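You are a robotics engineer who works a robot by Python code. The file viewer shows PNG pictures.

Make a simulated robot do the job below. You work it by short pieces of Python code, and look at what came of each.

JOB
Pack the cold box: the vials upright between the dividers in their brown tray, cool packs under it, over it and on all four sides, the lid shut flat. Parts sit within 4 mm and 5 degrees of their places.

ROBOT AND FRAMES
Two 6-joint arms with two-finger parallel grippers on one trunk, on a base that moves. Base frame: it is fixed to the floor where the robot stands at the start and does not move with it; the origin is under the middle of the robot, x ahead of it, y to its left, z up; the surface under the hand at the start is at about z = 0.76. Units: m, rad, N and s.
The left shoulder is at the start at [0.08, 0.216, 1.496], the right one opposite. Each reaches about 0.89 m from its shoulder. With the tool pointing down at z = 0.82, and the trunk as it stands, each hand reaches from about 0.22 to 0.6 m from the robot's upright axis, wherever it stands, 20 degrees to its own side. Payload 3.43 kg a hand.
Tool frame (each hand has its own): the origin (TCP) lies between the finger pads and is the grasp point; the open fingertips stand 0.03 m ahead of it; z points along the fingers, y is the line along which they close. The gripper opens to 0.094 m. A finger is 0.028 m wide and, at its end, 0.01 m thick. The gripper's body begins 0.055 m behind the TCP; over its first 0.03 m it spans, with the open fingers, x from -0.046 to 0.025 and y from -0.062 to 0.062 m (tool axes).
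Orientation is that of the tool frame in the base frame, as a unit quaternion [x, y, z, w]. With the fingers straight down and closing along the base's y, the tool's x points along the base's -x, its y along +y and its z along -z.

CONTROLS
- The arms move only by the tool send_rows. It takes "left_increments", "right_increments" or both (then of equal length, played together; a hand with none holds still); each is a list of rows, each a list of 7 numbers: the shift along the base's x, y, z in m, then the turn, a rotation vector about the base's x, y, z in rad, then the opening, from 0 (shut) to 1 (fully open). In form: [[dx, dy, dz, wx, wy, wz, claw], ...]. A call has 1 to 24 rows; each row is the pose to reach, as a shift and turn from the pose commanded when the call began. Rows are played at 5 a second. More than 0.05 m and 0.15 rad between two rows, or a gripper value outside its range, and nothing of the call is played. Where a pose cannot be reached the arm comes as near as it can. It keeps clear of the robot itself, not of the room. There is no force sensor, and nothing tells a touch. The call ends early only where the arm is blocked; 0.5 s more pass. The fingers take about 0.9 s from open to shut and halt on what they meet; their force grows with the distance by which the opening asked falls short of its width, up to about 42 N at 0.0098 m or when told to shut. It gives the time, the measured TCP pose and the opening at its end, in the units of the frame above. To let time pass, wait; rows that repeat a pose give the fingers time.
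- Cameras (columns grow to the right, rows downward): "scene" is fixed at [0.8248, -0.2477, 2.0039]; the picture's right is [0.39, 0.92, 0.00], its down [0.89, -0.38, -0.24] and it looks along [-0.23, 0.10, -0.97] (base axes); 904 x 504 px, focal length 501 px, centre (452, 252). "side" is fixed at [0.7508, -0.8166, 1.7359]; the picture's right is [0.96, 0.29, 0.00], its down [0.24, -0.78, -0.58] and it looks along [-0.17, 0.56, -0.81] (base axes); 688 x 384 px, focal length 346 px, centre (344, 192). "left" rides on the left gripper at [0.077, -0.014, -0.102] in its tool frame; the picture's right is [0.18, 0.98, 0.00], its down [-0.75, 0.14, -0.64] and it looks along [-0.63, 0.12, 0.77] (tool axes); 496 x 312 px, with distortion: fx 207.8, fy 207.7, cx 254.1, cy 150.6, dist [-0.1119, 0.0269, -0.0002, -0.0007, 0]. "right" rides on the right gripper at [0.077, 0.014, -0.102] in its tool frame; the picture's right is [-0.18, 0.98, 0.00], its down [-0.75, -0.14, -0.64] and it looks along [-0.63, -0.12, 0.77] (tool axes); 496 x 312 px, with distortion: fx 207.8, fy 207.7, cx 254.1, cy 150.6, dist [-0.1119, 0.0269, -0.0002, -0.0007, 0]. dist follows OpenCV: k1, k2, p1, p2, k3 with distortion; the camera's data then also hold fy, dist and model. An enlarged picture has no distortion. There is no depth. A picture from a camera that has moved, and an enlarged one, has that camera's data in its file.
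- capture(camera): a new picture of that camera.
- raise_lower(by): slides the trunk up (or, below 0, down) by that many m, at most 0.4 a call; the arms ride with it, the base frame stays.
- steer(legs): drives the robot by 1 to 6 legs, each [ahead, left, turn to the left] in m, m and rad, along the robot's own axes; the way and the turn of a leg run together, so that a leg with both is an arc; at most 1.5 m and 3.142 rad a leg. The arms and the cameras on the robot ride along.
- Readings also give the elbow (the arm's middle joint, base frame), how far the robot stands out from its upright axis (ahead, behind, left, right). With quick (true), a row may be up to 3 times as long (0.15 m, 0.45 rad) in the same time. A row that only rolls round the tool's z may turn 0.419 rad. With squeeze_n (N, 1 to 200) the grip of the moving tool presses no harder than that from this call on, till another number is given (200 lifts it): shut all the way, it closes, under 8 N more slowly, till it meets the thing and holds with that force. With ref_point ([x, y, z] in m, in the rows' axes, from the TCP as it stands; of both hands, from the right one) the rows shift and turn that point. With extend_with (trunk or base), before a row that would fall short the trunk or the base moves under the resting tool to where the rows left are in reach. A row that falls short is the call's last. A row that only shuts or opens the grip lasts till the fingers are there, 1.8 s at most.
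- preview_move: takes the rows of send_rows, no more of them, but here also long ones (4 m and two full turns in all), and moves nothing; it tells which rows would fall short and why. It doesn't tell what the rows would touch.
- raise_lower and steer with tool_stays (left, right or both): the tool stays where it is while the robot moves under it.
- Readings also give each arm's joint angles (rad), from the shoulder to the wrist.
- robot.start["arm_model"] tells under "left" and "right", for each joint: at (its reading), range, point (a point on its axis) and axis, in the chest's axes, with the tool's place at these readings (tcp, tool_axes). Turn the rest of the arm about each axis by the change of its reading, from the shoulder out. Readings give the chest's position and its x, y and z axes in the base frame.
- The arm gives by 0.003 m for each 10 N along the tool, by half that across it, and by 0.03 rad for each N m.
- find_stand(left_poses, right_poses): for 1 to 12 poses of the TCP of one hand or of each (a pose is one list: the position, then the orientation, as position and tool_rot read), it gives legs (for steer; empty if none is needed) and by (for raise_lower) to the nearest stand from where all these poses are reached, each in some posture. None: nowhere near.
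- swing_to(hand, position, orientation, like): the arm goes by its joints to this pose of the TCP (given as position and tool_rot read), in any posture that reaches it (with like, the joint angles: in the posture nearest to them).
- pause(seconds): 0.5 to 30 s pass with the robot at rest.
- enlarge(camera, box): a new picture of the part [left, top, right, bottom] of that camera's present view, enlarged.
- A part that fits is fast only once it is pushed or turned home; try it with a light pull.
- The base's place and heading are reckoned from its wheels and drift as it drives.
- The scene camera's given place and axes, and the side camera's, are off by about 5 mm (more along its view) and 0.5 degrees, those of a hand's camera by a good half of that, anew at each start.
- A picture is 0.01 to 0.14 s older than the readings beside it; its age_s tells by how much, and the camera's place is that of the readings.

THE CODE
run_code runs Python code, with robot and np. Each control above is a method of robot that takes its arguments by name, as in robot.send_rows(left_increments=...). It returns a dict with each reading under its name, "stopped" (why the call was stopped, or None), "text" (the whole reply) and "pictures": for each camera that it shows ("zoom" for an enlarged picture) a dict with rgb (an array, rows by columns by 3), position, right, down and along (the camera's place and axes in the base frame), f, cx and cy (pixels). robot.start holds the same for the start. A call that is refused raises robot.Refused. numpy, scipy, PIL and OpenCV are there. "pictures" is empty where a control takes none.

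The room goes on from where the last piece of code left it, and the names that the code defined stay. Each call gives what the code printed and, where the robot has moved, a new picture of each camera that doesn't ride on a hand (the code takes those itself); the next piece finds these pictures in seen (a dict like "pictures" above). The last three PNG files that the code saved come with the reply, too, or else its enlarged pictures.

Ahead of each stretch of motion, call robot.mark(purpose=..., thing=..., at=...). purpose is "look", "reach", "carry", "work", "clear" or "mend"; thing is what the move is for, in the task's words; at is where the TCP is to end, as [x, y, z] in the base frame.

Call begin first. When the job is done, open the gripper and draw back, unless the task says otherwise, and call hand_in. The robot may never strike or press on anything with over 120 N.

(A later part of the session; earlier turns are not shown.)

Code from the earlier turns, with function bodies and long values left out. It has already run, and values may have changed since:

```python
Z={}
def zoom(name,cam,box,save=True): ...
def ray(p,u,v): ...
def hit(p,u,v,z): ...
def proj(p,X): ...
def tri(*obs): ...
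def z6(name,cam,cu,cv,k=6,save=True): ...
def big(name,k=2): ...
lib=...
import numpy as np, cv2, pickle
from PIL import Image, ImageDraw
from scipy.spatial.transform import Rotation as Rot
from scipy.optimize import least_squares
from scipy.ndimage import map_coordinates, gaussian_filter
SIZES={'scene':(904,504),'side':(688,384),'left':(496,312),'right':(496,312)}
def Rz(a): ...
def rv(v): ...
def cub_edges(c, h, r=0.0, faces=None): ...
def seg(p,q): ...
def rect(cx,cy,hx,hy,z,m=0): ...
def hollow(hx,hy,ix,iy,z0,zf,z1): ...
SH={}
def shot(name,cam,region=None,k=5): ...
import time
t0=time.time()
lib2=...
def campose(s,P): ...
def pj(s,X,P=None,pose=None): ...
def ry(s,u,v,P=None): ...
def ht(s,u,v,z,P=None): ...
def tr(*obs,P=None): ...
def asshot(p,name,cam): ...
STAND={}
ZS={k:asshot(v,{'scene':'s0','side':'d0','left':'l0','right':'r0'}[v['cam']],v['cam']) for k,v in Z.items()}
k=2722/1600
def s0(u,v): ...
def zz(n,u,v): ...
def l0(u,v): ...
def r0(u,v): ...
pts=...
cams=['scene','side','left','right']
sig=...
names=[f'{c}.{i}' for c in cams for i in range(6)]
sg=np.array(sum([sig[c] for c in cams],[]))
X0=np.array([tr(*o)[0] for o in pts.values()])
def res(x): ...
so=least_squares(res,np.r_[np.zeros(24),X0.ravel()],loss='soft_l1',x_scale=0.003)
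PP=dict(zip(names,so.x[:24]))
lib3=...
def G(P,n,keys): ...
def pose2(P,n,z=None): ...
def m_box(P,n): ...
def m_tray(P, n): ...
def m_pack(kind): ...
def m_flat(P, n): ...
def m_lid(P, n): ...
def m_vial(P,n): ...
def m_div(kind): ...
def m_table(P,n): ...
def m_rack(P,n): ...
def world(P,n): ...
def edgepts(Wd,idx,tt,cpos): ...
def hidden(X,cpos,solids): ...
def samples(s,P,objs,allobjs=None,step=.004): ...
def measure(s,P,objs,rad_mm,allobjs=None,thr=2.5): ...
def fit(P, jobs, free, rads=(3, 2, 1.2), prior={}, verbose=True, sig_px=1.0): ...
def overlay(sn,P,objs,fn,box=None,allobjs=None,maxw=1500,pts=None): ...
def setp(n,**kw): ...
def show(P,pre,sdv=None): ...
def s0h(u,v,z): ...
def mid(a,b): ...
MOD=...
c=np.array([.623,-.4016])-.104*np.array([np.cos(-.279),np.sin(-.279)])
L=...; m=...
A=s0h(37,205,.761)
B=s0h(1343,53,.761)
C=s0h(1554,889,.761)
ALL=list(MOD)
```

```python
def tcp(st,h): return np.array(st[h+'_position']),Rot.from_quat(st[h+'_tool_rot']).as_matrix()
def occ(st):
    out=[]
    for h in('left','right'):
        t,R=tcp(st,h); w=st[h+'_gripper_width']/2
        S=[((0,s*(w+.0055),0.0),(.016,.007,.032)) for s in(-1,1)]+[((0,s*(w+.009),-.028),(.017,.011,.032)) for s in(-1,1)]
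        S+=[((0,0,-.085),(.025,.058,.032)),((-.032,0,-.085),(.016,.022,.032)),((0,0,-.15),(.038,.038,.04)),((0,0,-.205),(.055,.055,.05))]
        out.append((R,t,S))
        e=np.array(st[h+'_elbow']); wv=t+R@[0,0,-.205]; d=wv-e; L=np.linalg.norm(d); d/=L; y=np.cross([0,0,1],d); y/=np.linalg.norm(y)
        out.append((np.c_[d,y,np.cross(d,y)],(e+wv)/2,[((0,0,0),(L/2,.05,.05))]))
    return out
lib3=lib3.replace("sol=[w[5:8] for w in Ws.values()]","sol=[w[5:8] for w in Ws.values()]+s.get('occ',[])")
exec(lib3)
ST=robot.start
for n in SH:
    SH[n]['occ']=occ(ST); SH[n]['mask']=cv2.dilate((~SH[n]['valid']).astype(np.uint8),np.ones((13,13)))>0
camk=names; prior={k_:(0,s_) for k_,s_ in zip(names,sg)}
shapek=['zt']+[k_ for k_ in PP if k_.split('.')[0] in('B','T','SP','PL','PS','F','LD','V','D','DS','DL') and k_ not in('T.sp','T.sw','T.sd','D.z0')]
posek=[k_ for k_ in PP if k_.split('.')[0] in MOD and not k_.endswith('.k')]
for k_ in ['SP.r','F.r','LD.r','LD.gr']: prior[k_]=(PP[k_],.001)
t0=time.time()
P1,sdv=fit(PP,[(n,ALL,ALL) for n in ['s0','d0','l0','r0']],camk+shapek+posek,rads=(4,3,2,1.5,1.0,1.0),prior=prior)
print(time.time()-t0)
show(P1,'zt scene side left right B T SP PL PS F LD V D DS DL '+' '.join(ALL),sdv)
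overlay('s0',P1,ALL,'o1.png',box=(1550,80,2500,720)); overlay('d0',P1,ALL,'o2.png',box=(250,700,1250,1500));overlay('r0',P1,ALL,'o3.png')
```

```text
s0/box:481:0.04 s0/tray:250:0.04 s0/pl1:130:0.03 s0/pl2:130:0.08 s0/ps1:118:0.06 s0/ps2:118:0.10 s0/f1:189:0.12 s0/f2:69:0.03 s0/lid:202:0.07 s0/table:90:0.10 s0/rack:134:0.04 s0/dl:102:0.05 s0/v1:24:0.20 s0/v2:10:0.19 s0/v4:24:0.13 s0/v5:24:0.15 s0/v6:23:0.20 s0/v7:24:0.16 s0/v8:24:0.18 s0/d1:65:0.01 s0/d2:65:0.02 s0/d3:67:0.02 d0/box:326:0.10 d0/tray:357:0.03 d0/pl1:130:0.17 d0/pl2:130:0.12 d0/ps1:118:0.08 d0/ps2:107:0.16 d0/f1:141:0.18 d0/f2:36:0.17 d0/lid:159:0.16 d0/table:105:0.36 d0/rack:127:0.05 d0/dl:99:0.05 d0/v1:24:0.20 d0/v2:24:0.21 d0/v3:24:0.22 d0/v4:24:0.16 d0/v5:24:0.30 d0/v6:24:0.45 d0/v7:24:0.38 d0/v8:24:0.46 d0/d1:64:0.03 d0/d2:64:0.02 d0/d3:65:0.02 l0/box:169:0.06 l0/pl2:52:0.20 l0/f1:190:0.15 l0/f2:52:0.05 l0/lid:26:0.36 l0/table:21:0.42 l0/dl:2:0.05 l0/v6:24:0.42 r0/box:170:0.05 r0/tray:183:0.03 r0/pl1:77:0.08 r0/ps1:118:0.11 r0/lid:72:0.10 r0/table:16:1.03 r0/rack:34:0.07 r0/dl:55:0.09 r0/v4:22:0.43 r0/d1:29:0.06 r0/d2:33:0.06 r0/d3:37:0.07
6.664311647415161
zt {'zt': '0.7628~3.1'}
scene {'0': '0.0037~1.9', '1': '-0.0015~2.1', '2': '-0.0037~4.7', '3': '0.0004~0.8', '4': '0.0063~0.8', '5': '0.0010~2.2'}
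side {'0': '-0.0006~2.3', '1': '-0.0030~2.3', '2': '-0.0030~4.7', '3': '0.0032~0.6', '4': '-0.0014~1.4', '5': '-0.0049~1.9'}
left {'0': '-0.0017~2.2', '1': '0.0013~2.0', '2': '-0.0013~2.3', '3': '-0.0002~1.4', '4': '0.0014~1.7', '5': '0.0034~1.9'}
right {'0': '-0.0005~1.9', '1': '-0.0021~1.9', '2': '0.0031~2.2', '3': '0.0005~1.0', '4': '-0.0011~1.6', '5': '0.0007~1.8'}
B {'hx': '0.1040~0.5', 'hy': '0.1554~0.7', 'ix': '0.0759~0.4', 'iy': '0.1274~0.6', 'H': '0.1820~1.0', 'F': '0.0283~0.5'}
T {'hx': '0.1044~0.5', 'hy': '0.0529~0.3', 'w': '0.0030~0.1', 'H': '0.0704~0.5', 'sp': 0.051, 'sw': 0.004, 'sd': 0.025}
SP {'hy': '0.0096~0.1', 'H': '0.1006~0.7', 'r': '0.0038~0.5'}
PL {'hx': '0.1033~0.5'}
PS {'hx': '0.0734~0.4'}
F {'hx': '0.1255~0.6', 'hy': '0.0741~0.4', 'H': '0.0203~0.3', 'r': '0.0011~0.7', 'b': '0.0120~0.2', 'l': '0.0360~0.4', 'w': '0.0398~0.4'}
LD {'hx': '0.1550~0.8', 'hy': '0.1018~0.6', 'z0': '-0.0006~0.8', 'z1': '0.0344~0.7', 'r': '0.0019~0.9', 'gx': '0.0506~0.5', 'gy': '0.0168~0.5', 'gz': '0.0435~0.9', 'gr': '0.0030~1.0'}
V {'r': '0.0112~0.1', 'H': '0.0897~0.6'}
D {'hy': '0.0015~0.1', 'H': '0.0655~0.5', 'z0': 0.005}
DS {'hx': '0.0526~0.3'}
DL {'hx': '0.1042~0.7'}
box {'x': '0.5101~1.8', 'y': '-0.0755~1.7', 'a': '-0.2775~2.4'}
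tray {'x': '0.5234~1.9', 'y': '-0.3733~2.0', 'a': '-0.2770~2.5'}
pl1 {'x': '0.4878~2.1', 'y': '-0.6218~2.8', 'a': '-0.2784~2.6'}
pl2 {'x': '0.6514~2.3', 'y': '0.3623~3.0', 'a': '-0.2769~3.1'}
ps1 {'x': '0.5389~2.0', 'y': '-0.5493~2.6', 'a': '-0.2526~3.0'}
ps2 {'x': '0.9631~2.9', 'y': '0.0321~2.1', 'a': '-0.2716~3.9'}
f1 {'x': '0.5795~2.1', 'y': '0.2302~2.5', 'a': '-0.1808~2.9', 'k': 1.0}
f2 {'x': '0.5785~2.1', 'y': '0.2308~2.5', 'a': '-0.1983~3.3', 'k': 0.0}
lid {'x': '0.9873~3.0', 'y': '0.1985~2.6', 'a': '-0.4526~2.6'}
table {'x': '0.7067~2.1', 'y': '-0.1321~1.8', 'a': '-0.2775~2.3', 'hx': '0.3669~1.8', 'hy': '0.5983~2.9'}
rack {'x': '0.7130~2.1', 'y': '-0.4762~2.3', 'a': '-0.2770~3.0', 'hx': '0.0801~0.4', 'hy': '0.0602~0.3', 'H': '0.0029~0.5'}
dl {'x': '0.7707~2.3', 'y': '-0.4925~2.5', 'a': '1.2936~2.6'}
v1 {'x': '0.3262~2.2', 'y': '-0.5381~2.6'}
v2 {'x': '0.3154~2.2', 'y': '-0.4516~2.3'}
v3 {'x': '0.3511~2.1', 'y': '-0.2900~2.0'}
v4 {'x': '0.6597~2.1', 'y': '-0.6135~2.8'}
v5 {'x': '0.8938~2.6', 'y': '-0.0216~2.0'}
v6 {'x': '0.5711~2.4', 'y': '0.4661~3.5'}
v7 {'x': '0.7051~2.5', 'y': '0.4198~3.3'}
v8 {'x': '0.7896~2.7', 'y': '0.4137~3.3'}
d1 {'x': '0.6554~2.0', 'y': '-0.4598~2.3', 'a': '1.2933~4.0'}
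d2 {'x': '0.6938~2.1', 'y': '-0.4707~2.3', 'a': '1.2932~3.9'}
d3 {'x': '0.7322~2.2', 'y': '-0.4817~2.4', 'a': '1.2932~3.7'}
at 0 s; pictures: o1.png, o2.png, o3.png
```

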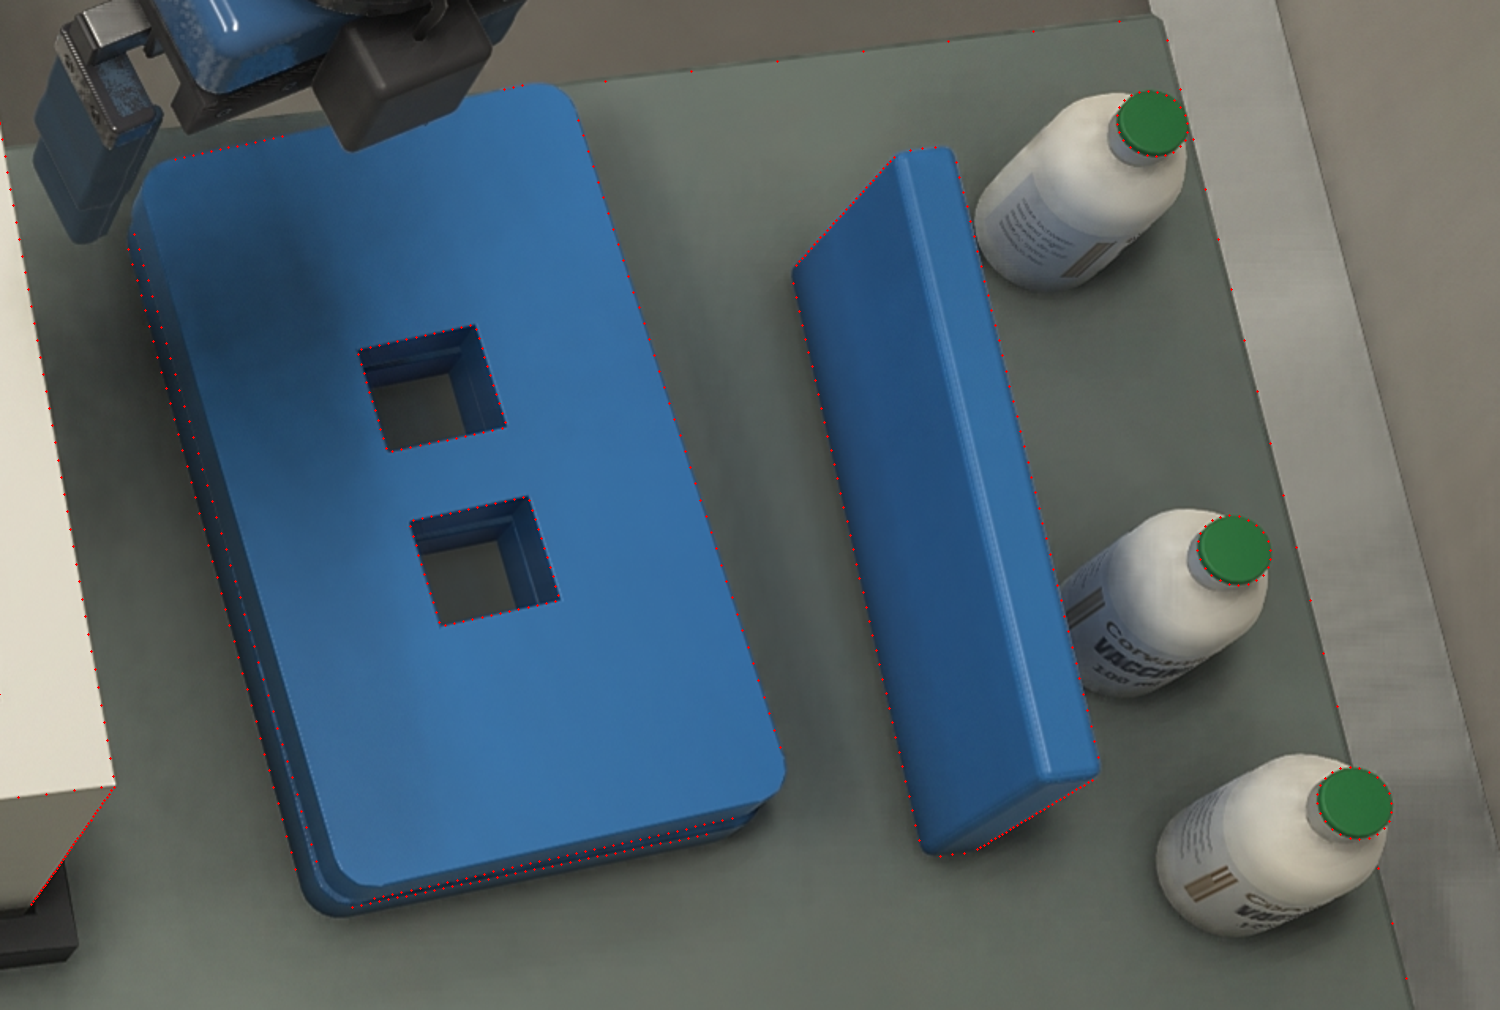

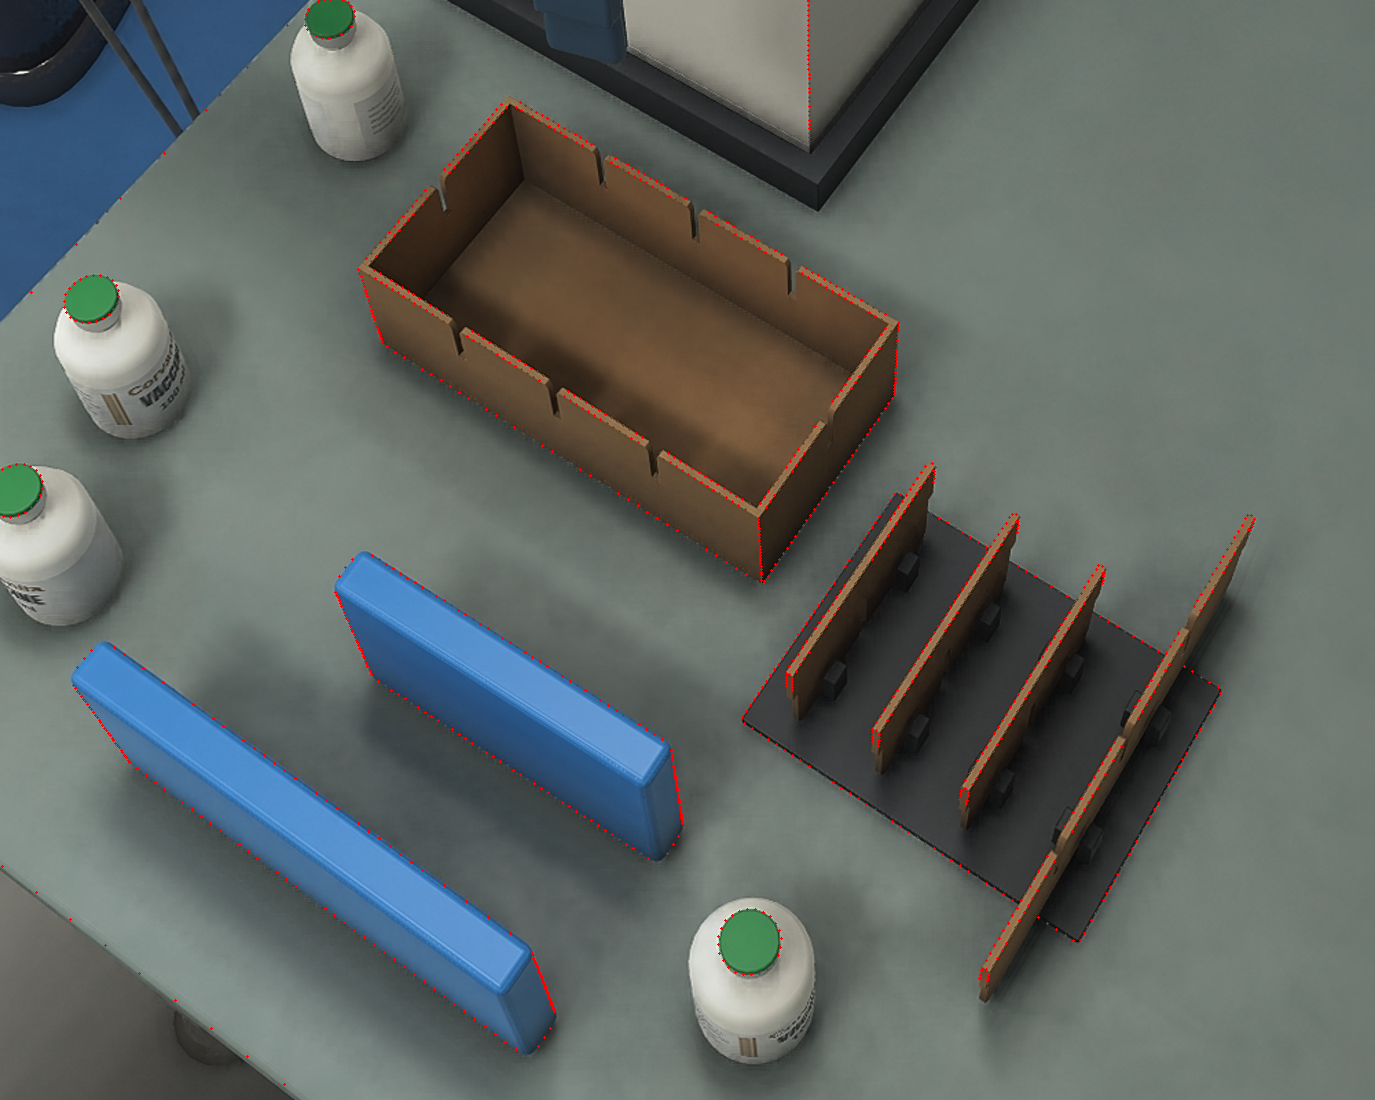

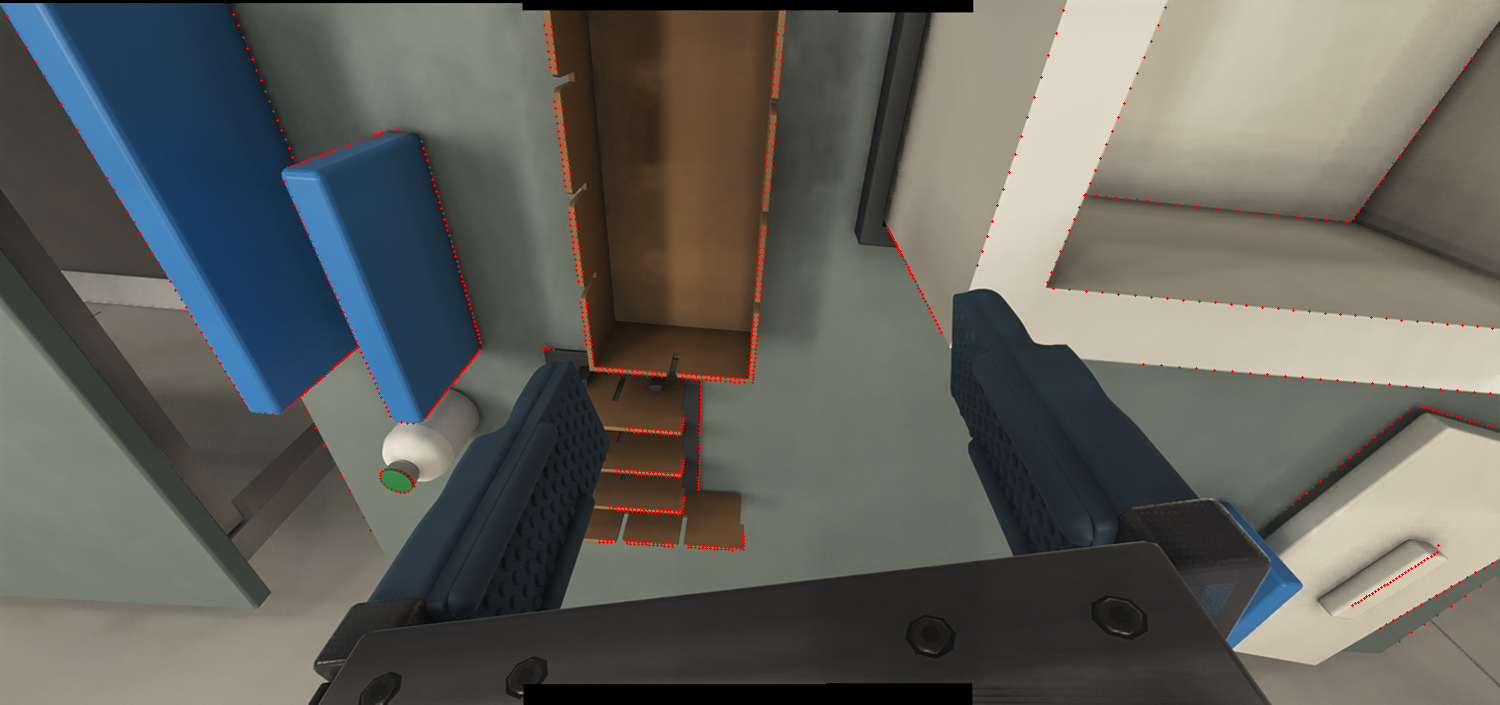

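```python
PP=P1
z6('r_lid','right',455,200,6,False);big('r_lid')
zoom('s_mast','scene',[320,0,540,200])
zoom('d_mast','side',[90,0,330,260])
```

```text
at 0 s; pictures: r_lid.png, s_mast.png, d_mast.png
```

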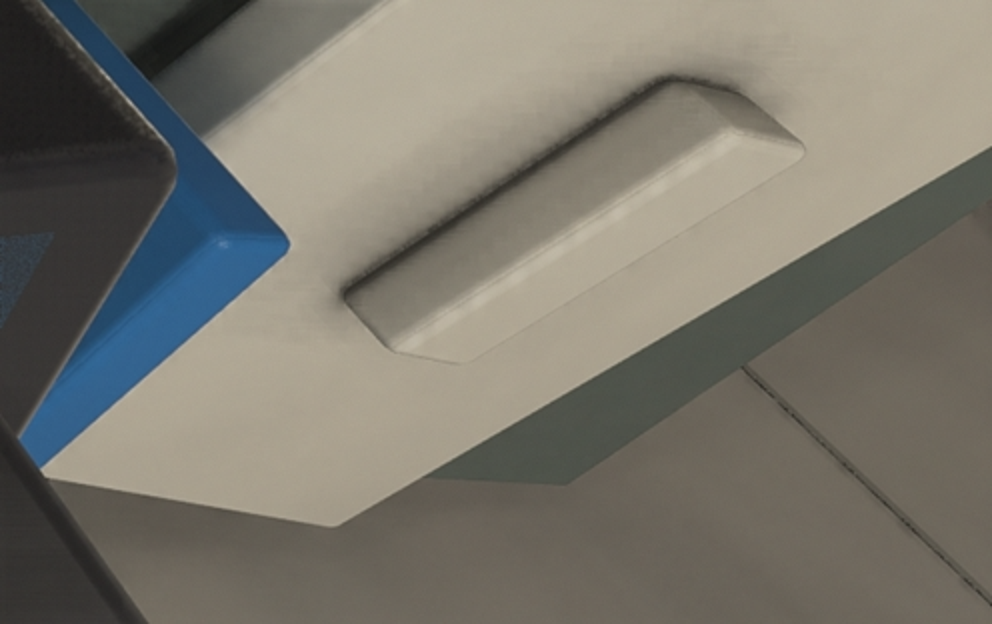

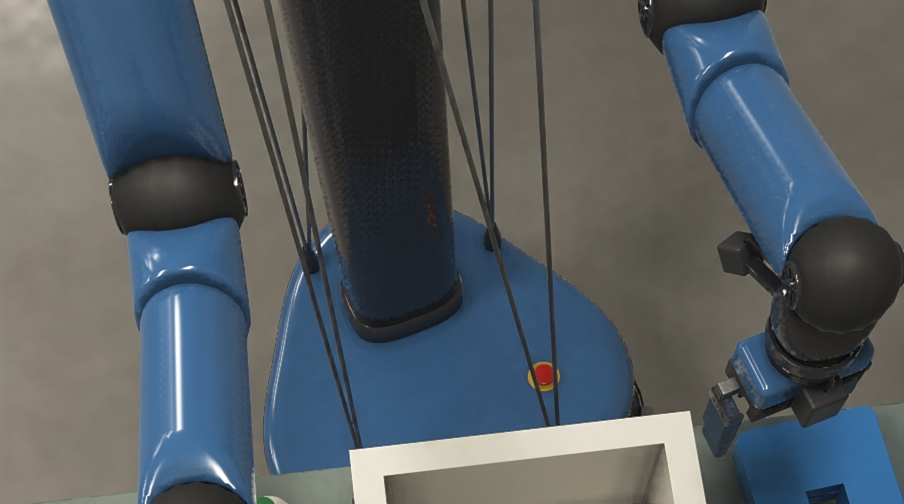

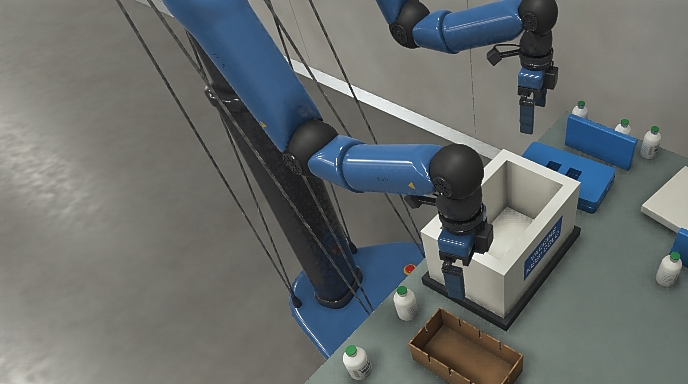

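```python
s=shot('dm','side',(100,0,330,260),3); Image.fromarray(s['rgb']).resize((s['rgb'].shape[1]*3//2,s['rgb'].shape[0]*3//2),Image.BICUBIC).save('dm.png'); print(s['rgb'].shape)
s=shot('sm','scene',(300,0,540,200),3); Image.fromarray(s['rgb']).resize((s['rgb'].shape[1]*3//2,s['rgb'].shape[0]*3//2),Image.BICUBIC).save('sm.png'); print(s['rgb'].shape)
```

```text
(779, 689, 3)
(600, 904, 3)
at 0 s; pictures: dm.png, sm.png
```

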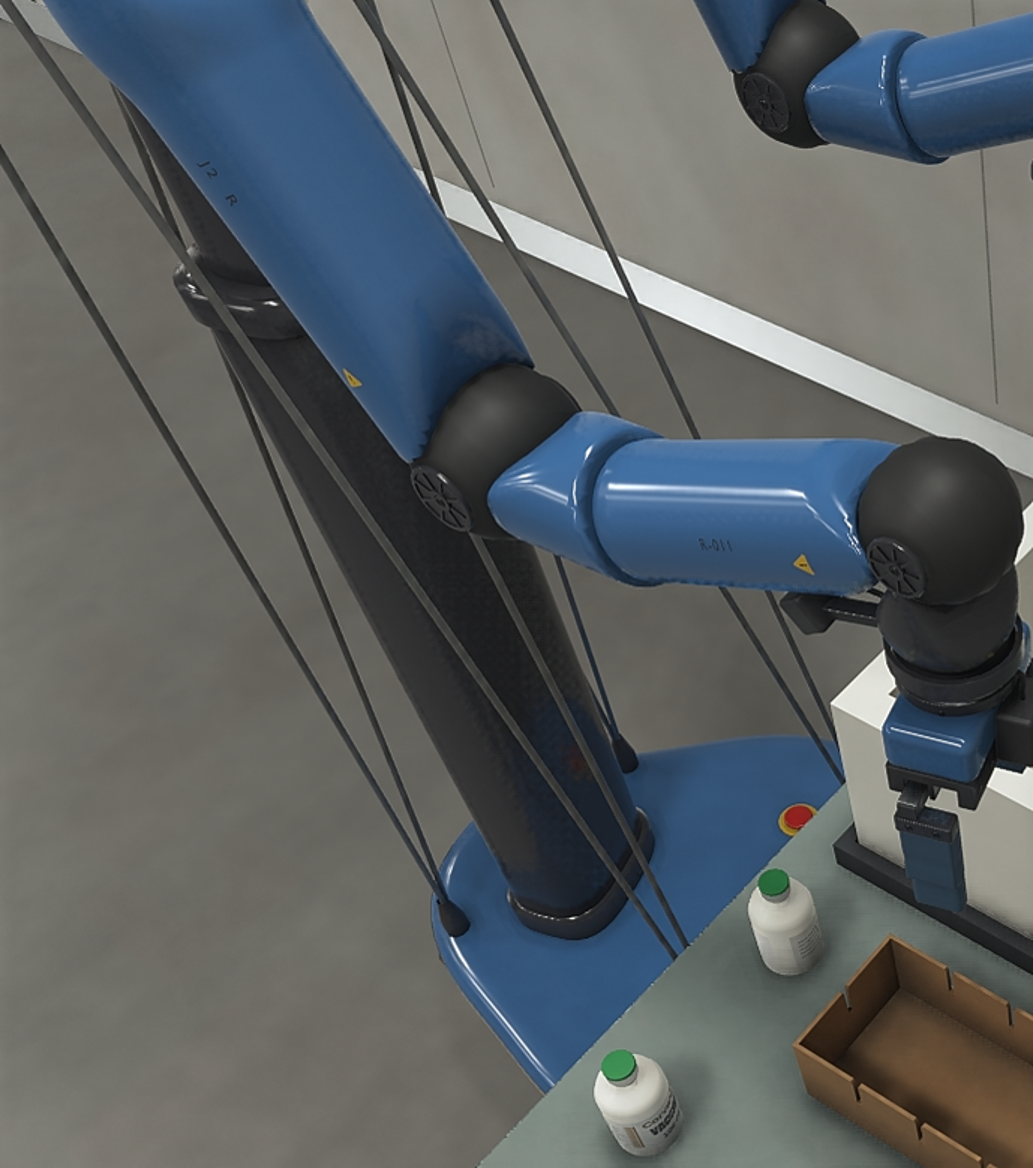

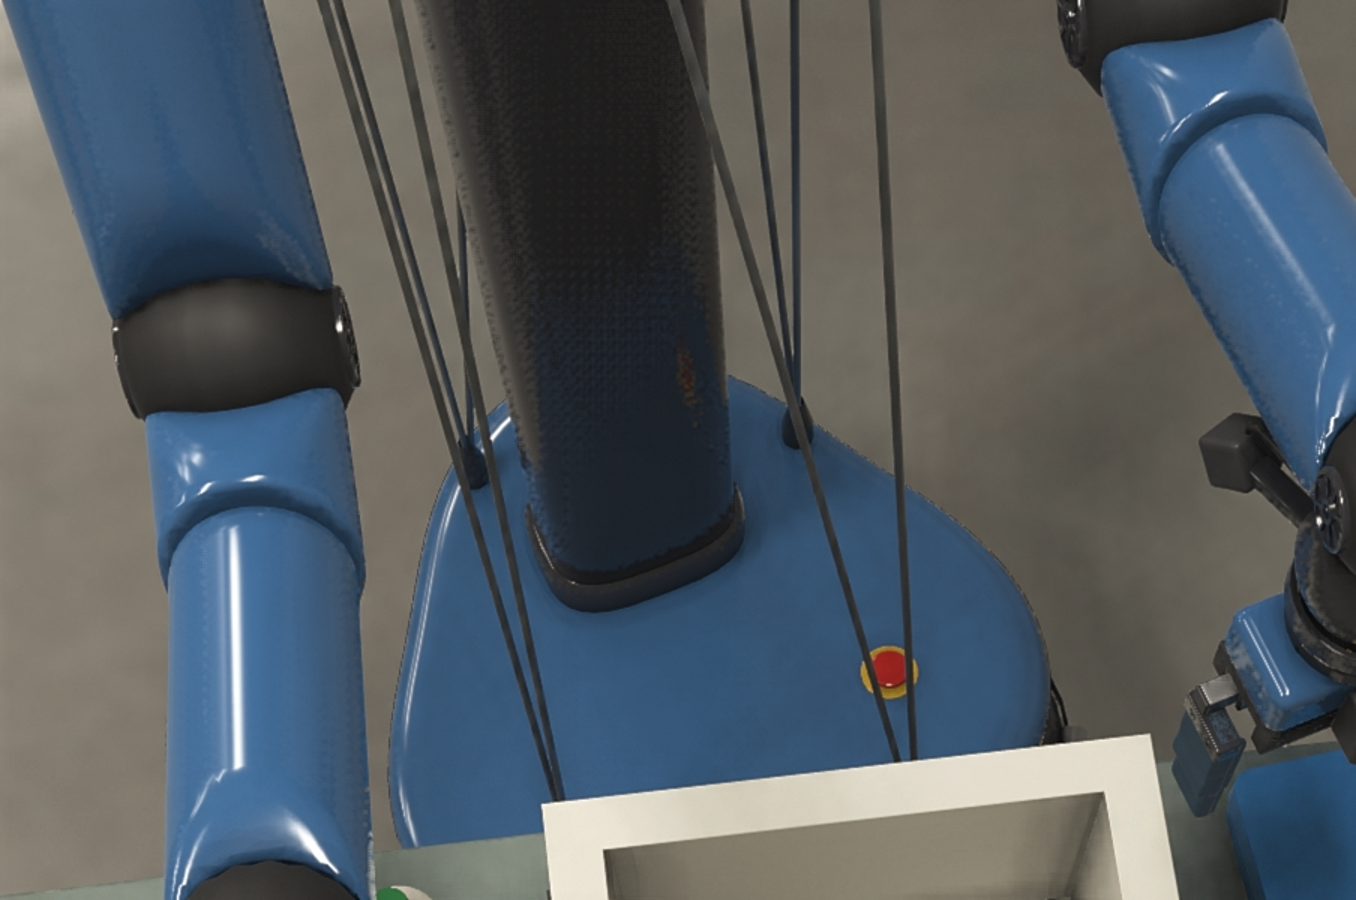

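```python
def plane(sn,p,q,k=1.5):
    o,d1=ry(SH[sn],p[0]/k,p[1]/k); o,d2=ry(SH[sn],q[0]/k,q[1]/k); n=np.cross(d1,d2); return n,n@o
def line_at(pl1,pl2,z): return np.linalg.solve(np.array([pl1[0],pl2[0],[0,0,1]]),[pl1[1],pl2[1],z])
Ws={'s_fr1':plane('sm',(556,797),(323,0)),'s_fr2':plane('sm',(561,797),(395,0)),'s_fl1':plane('sm',(898,760),(674,0)),'s_fl2':plane('sm',(913,758),(875,0))}
Wd={'d_fr1':plane('dm',(675,955),(5,0)),'d_fr2':plane('dm',(686,945),(478,542)),'d_fl1':plane('dm',(840,778),(360,0)),'d_fl2':plane('dm',(833,735),(497,0))}
for a_,b_ in [('s_fr1','d_fr1'),('s_fr2','d_fr2'),('s_fl1','d_fl1'),('s_fl2','d_fl2')]:
    print(a_,[line_at(Ws[a_],Wd[b_],z) for z in (.2,.5,.73,.95,1.2)])
print('mast corner',tr(('sm',590/1.5,610/1.5),('dm',580/1.5,938/1.5)),'rear anchor',tr(('sm',473/1.5,487/1.5),('dm',457/1.5,935/1.5)),'estop',tr(('sm',888/1.5,667/1.5),('dm',798/1.5,817/1.5)))
overlay('s0',PP,[],'o1.png',box=(1880,780,2480,1560)); overlay('d0',PP,[],'o2.png',box=(1270,260,1870,720)); overlay('s0',PP,[],'o3.png',box=(200,880,900,1400))
```

```text
s_fr1 [array([ 0.1724, -0.1636,  0.2   ]), array([ 0.0981, -0.1566,  0.5   ]), array([ 0.0411, -0.1513,  0.73  ]), array([-0.0134, -0.1462,  0.95  ]), array([-0.0753, -0.1404,  1.2   ])]
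s_fr2 [array([ 0.1631, -0.1672,  0.2   ]), array([ 0.1201, -0.1514,  0.5   ]), array([ 0.0871, -0.1393,  0.73  ]), array([ 0.0556, -0.1277,  0.95  ]), array([ 0.0198, -0.1146,  1.2   ])]
s_fl1 [array([0.2358, 0.119 , 0.2   ]), array([0.1791, 0.0812, 0.5   ]), array([0.1355, 0.0521, 0.73  ]), array([0.0939, 0.0244, 0.95  ]), array([ 0.0466, -0.0072,  1.2   ])]
s_fl2 [array([0.2348, 0.1076, 0.2   ]), array([0.1731, 0.1106, 0.5   ]), array([0.1258, 0.1129, 0.73  ]), array([0.0806, 0.1152, 0.95  ]), array([0.0292, 0.1177, 1.2   ])]
mast corner (array([-0.1001, -0.0614,  0.2318]), [8.3, 8.3]) rear anchor (array([-0.225 , -0.1138,  0.2615]), [2.2, 2.2]) estop (array([0.0822, 0.1426, 0.2842]), [0.9, 0.9])
at 0 s; pictures: o1.png, o2.png, o3.png
```

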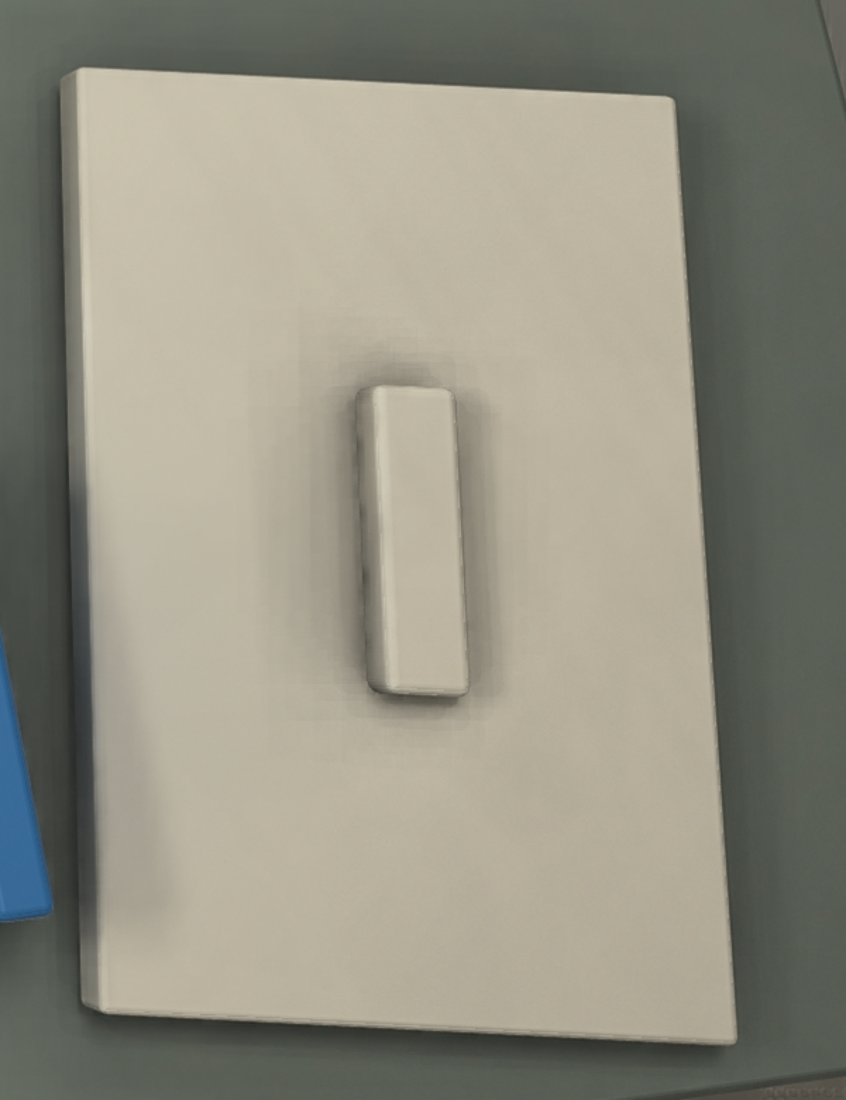

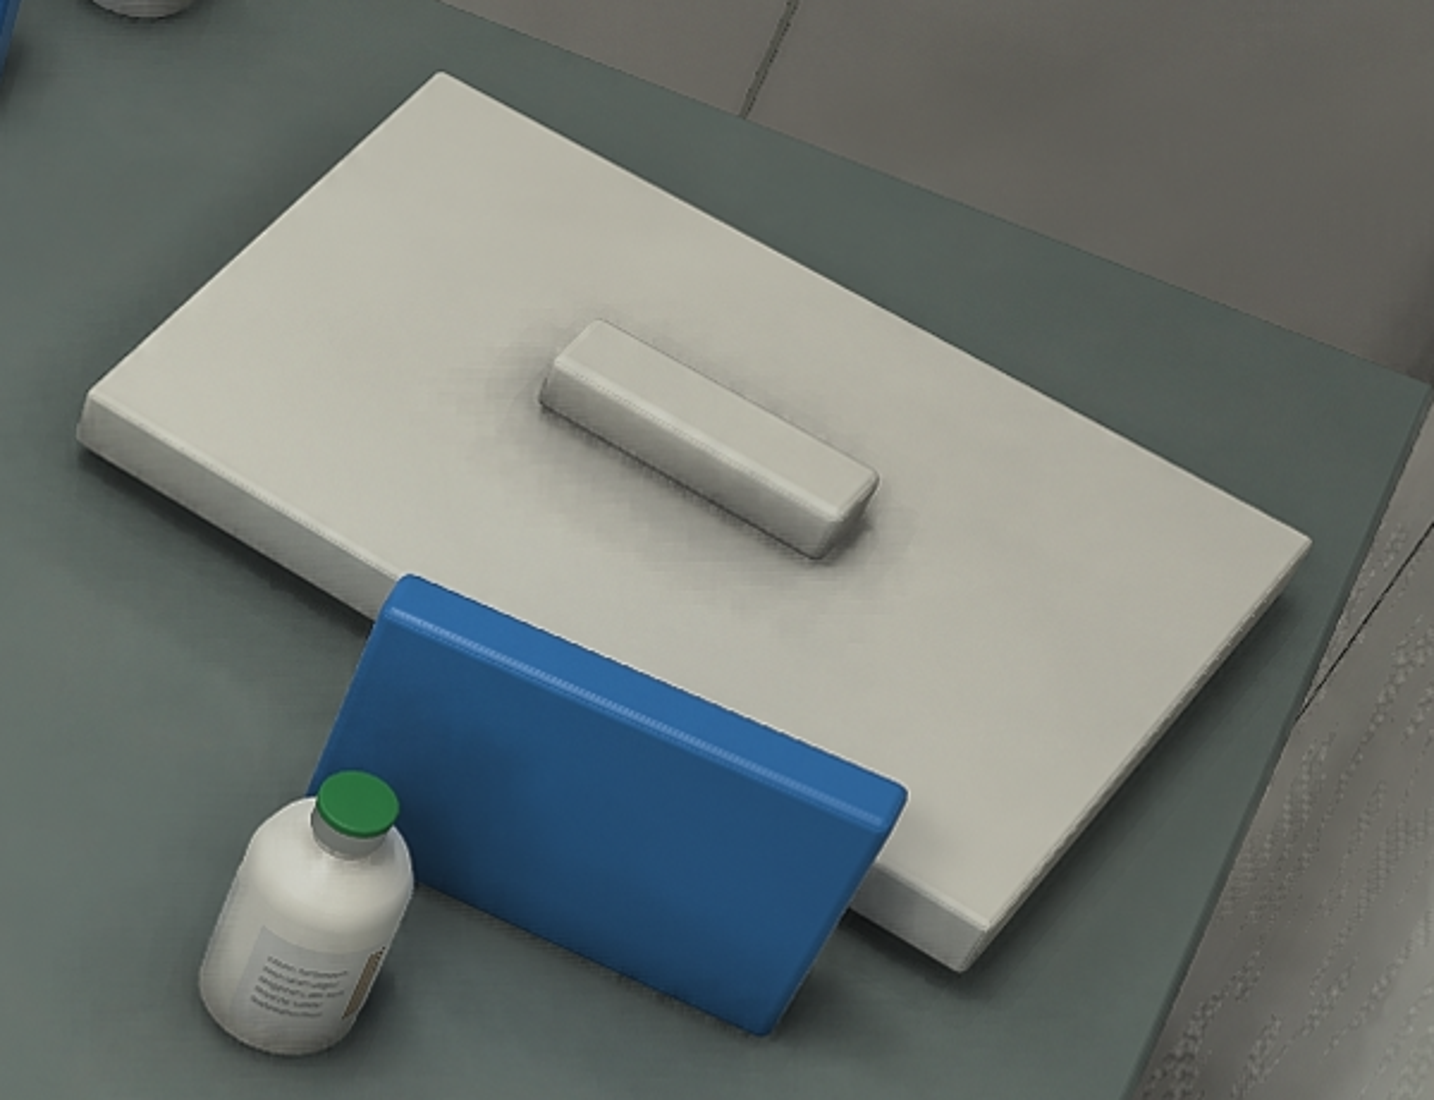

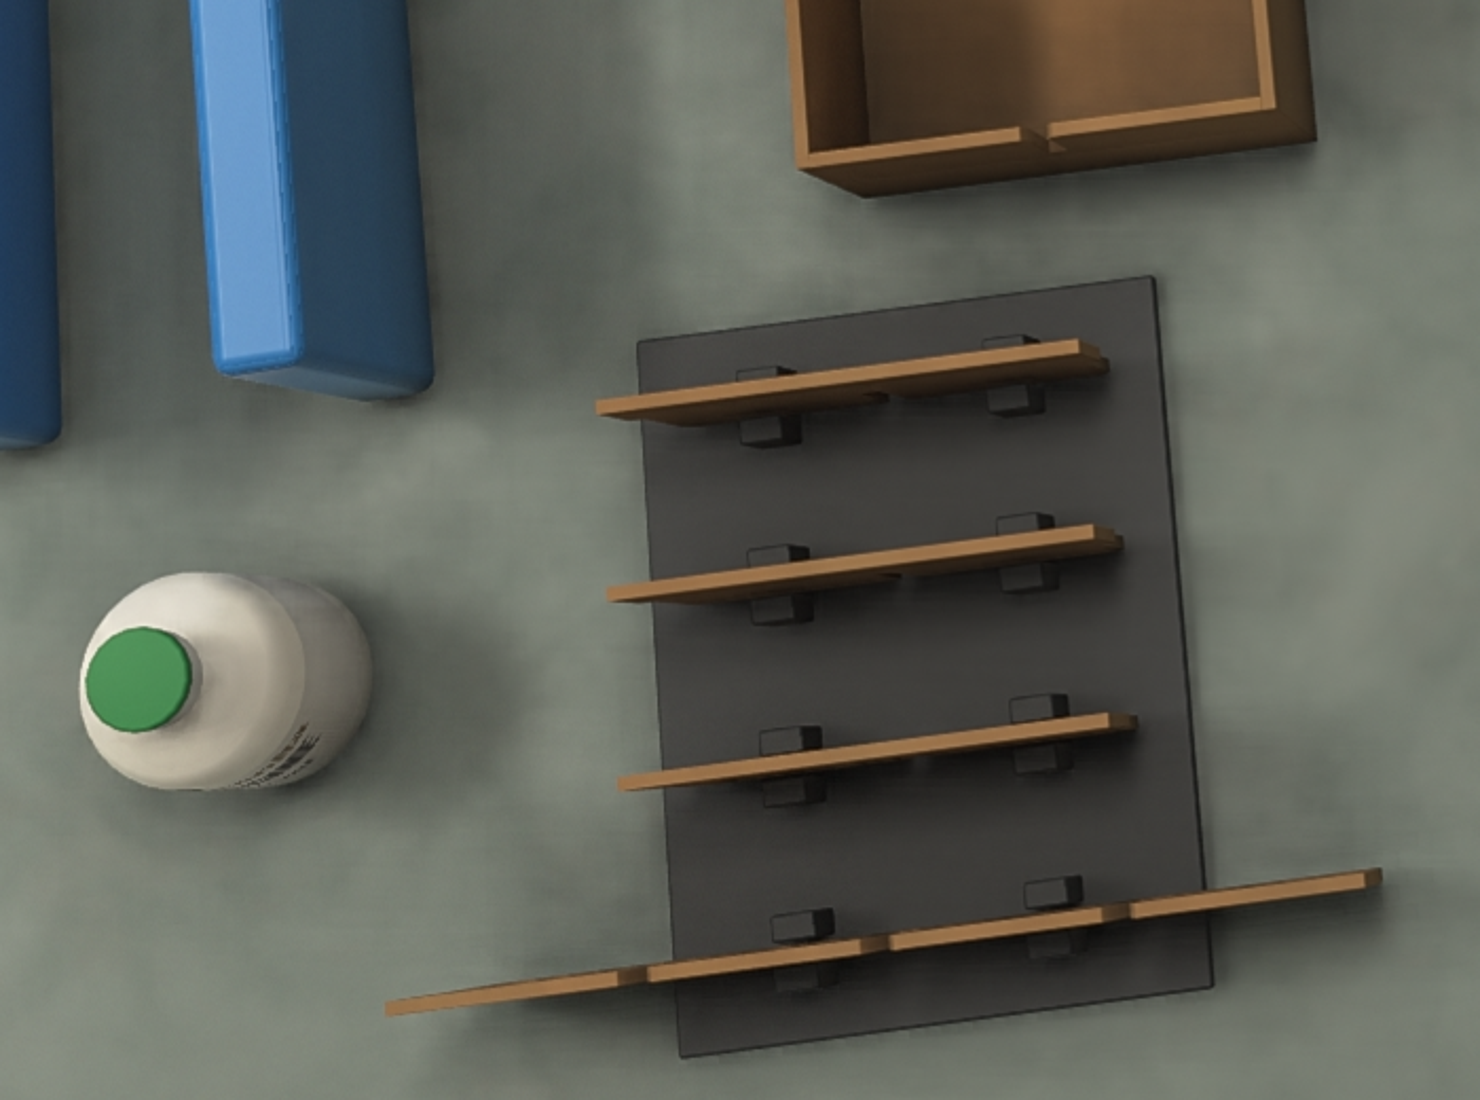

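```python
def o1(u,v): return ('s0',1880+u/1.4103,780+v/1.4103)
def o2(u,v): return ('d0',1270+u/2.3913,260+v/2.3913)
Rl=Rz(PP['lid.a']); tl=np.array([PP['lid.x'],PP['lid.y'],PP['zt']])
for a_,b_ in [((79,68),(90,392)),((676,97),(441,70)),((737,1044),(1312,540)),((102,1012),(987,925)),((82,1002),(962,972)),((61,78),(77,438)),((374,385),(555,360)),((456,389),(598,318)),((468,692),(880,474)),((388,688),(838,520)),((368,688),(818,560))]:
    X,e=tr(o1(*a_),o2(*b_)); print((X-tl)@Rl,e)
setp('LD',hx=.155,hy=.1037,z0=.012,z1=.035,r=.002,gx=.05,gy=.013,gz=.06,gr=.003)
# vial body
def m_vbody(P,n):
    r=P['VB.r']; v=n[1:]; t=np.array([P[v+'.x'],P[v+'.y'],P.get(v+'.z',P['zt'])]); E=[]
    for a in(-1,1):
        for b in(-1,1): E.append((np.array([0,0,.008]),np.array([0,0,.055]),r,np.array([a,0,0.]),np.array([0,b,0.])))
    return np.eye(3),t,E,[]
def m_vb(P,n):
    R,t,E,S=m_vbody(P,n); r=P['VB.r']
    E=[(e[0],e[1],s*r,e[3],e[4]) for e in (E[0],E[1]) for s in(1,-1)]
    return R,t,E,S
PP['VB.r']=.0228
for v in ['v1','v4','v5','v8','v3']: MOD['b'+v]=m_vb
vb=['bv1','bv4','bv5','bv8','bv3']
P2,sdv=fit(PP,[(n,vb,[]) for n in ['s0','d0']],['VB.r'],rads=(2,1,1)); show(P2,'VB',sdv); PP=P2
P2,sdv=fit(PP,[(n,['lid'],ALL) for n in ['s0','d0','r0','l0']],[k_ for k_ in PP if k_.startswith(('lid.','LD.'))],rads=(3,2,1,1),prior={'LD.r':(.002,.001),'LD.gr':(.003,.001)}); show(P2,'lid LD',sdv); PP=P2
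# slots of the tray
Rt=Rz(PP['tray.a']); tt_=np.array([PP['tray.x'],PP['tray.y'],PP['zt']])
def onplane(s,u,v,R,t,ax,val):
    o,d=ry(s,u,v); o=(o-t)@R; d=d@R; return o+d*(val-o[ax])/d[ax]
z6('d_slot','side',310,250,10); 
z6('r_div','right',232,160,8,False); big('r_div')
overlay('d0',PP,['lid'],'o2.png',box=(1270,260,1870,720))
```

```text
[-0.1543 -0.1045  0.0337] [0.3, 0.3]
[-0.1546  0.1019  0.0335] [0.2, 0.2]
[0.1543 0.1012 0.0333] [0.1, 0.1]
[ 0.1538 -0.1055  0.0355] [0.5, 0.5]
[ 0.154  -0.105   0.0132] [0.5, 0.5]
[-0.1538 -0.1049  0.0137] [0.3, 0.3]
[-0.0488 -0.0155  0.0558] [0.6, 0.6]
[-0.0492  0.0127  0.0533] [0.4, 0.4]
[0.0483 0.0109 0.055 ] [0.3, 0.3]
[ 0.0484 -0.0152  0.0553] [0.4, 0.4]
[ 0.0487 -0.0151  0.0376] [0.3, 0.3]
s0/bv1:22:0.20 s0/bv4:20:0.20 s0/bv5:22:0.10 s0/bv8:22:0.15 s0/bv3:11:0.16 d0/bv1:22:0.14 d0/bv4:22:0.16 d0/bv5:22:0.13 d0/bv8:21:0.22 d0/bv3:22:0.12
VB {'r': '0.0232~0.1'}
s0/lid:206:0.06 d0/lid:181:0.13 r0/lid:52:0.08 l0/lid:18:0.66
lid {'x': '0.9866~0.1', 'y': '0.1970~0.2', 'a': '-0.4529~1.1'}
LD {'hx': '0.1551~0.2', 'hy': '0.1036~0.3', 'z0': '0.0111~0.6', 'z1': '0.0343~0.5', 'r': '0.0022~0.9', 'gx': '0.0493~0.4', 'gy': '0.0091~0.6', 'gz': '0.0665~0.9', 'gr': '0.0029~1.0'}
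at 0 s; pictures: d_slot.png, r_div.png, o2.png
```

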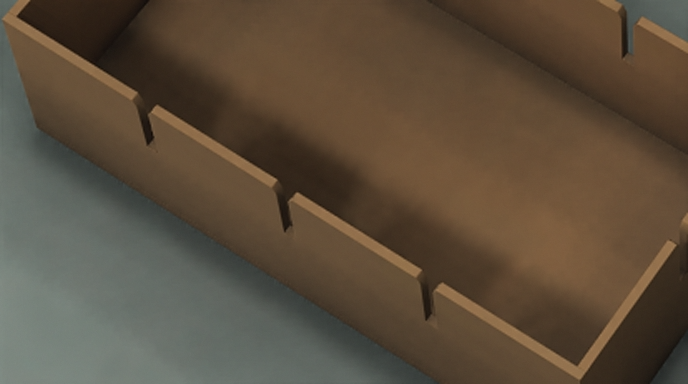

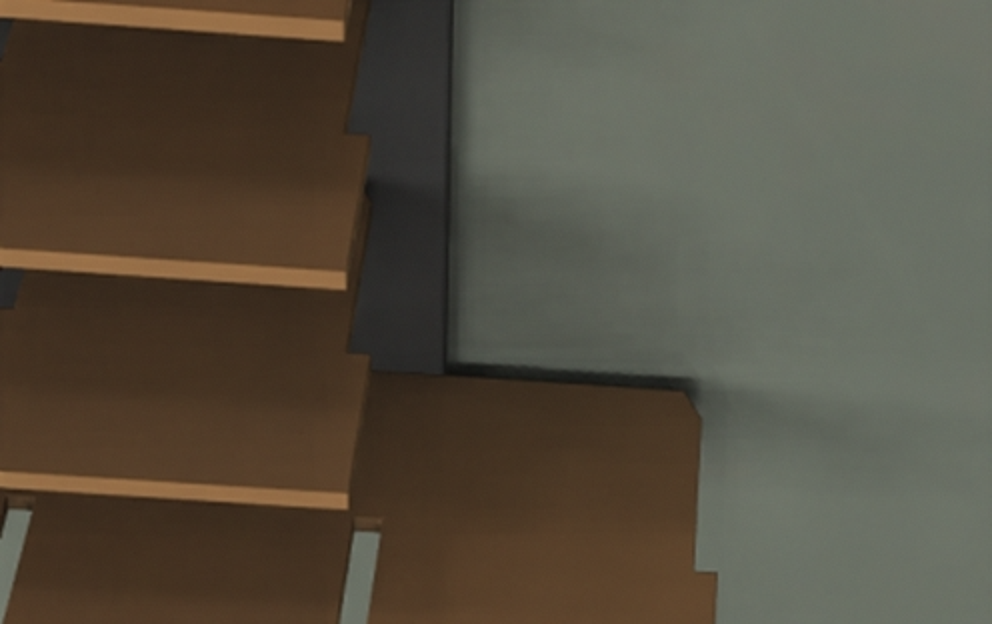

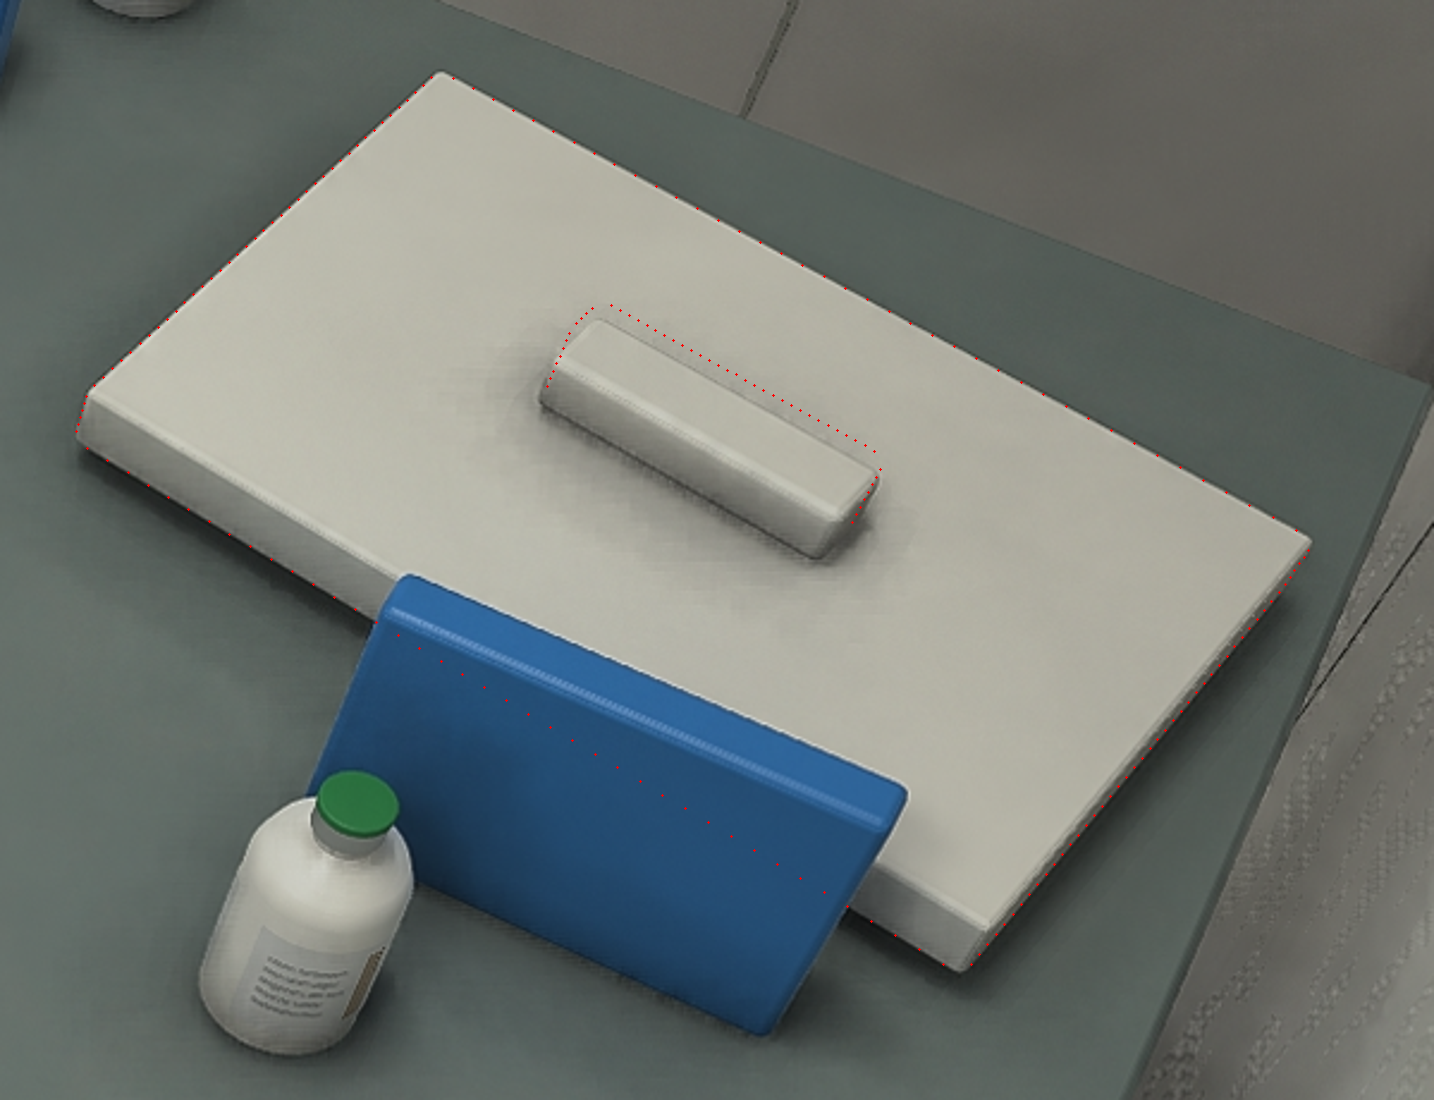

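```python
setp('LD',gx=.05,gy=.014,gz=.056,gr=.003)
s=shot('rf','right',(70,70,450,290),4); print(s['rgb'].shape)
t,R=tcp(ST,'right')
pts_=[t+R@[x,s_*(0.047+y),z] for s_ in(-1,1) for x in(.014,) for y in(0,.01,.02) for z in np.arange(-.05,.031,.01)]+[t+R@[-.014,s_*(0.047+y),z] for s_ in(-1,1) for y in(0,) for z in np.arange(-.05,.031,.01)]
s=SH['rf']; im=Image.fromarray(np.clip((s['rgb']/255.)**0.6*255,0,255).astype(np.uint8)); d=ImageDraw.Draw(im)
for u,w in pj(s,np.array(pts_)): d.ellipse([u-2,w-2,u+2,w+2],fill=(255,255,0))
im.save('o1.png')
for nm,cam,c,h in [('o2','side',(352,55),'left'),('o3','scene',(555,135),'left')]:
    s=shot('tmp'+cam,cam,(c[0]-40,c[1]-45,c[0]+40,c[1]+50),6); t,R=tcp(ST,h)
    pts_=[t+R@[x,-(0.047+y),z] for x in(-.014,.014) for y in(.01,) for z in np.arange(-.05,.031,.01)]+[t+R@[.077,-.014,-.102]]
    k_=2; im=Image.fromarray(np.clip((s['rgb']/255.)**0.7*255,0,255).astype(np.uint8)).resize((s['rgb'].shape[1]*k_,s['rgb'].shape[0]*k_),Image.BICUBIC); d=ImageDraw.Draw(im)
    for u,w in pj(s,np.array(pts_))*k_: d.ellipse([u-2,w-2,u+2,w+2],fill=(255,255,0))
    im.save(nm+'.png'); print(im.size)
```

```text
(878, 1518, 3)
(1376, 1138)
(1806, 1138)
at 0 s; pictures: o1.png, o2.png, o3.png
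```

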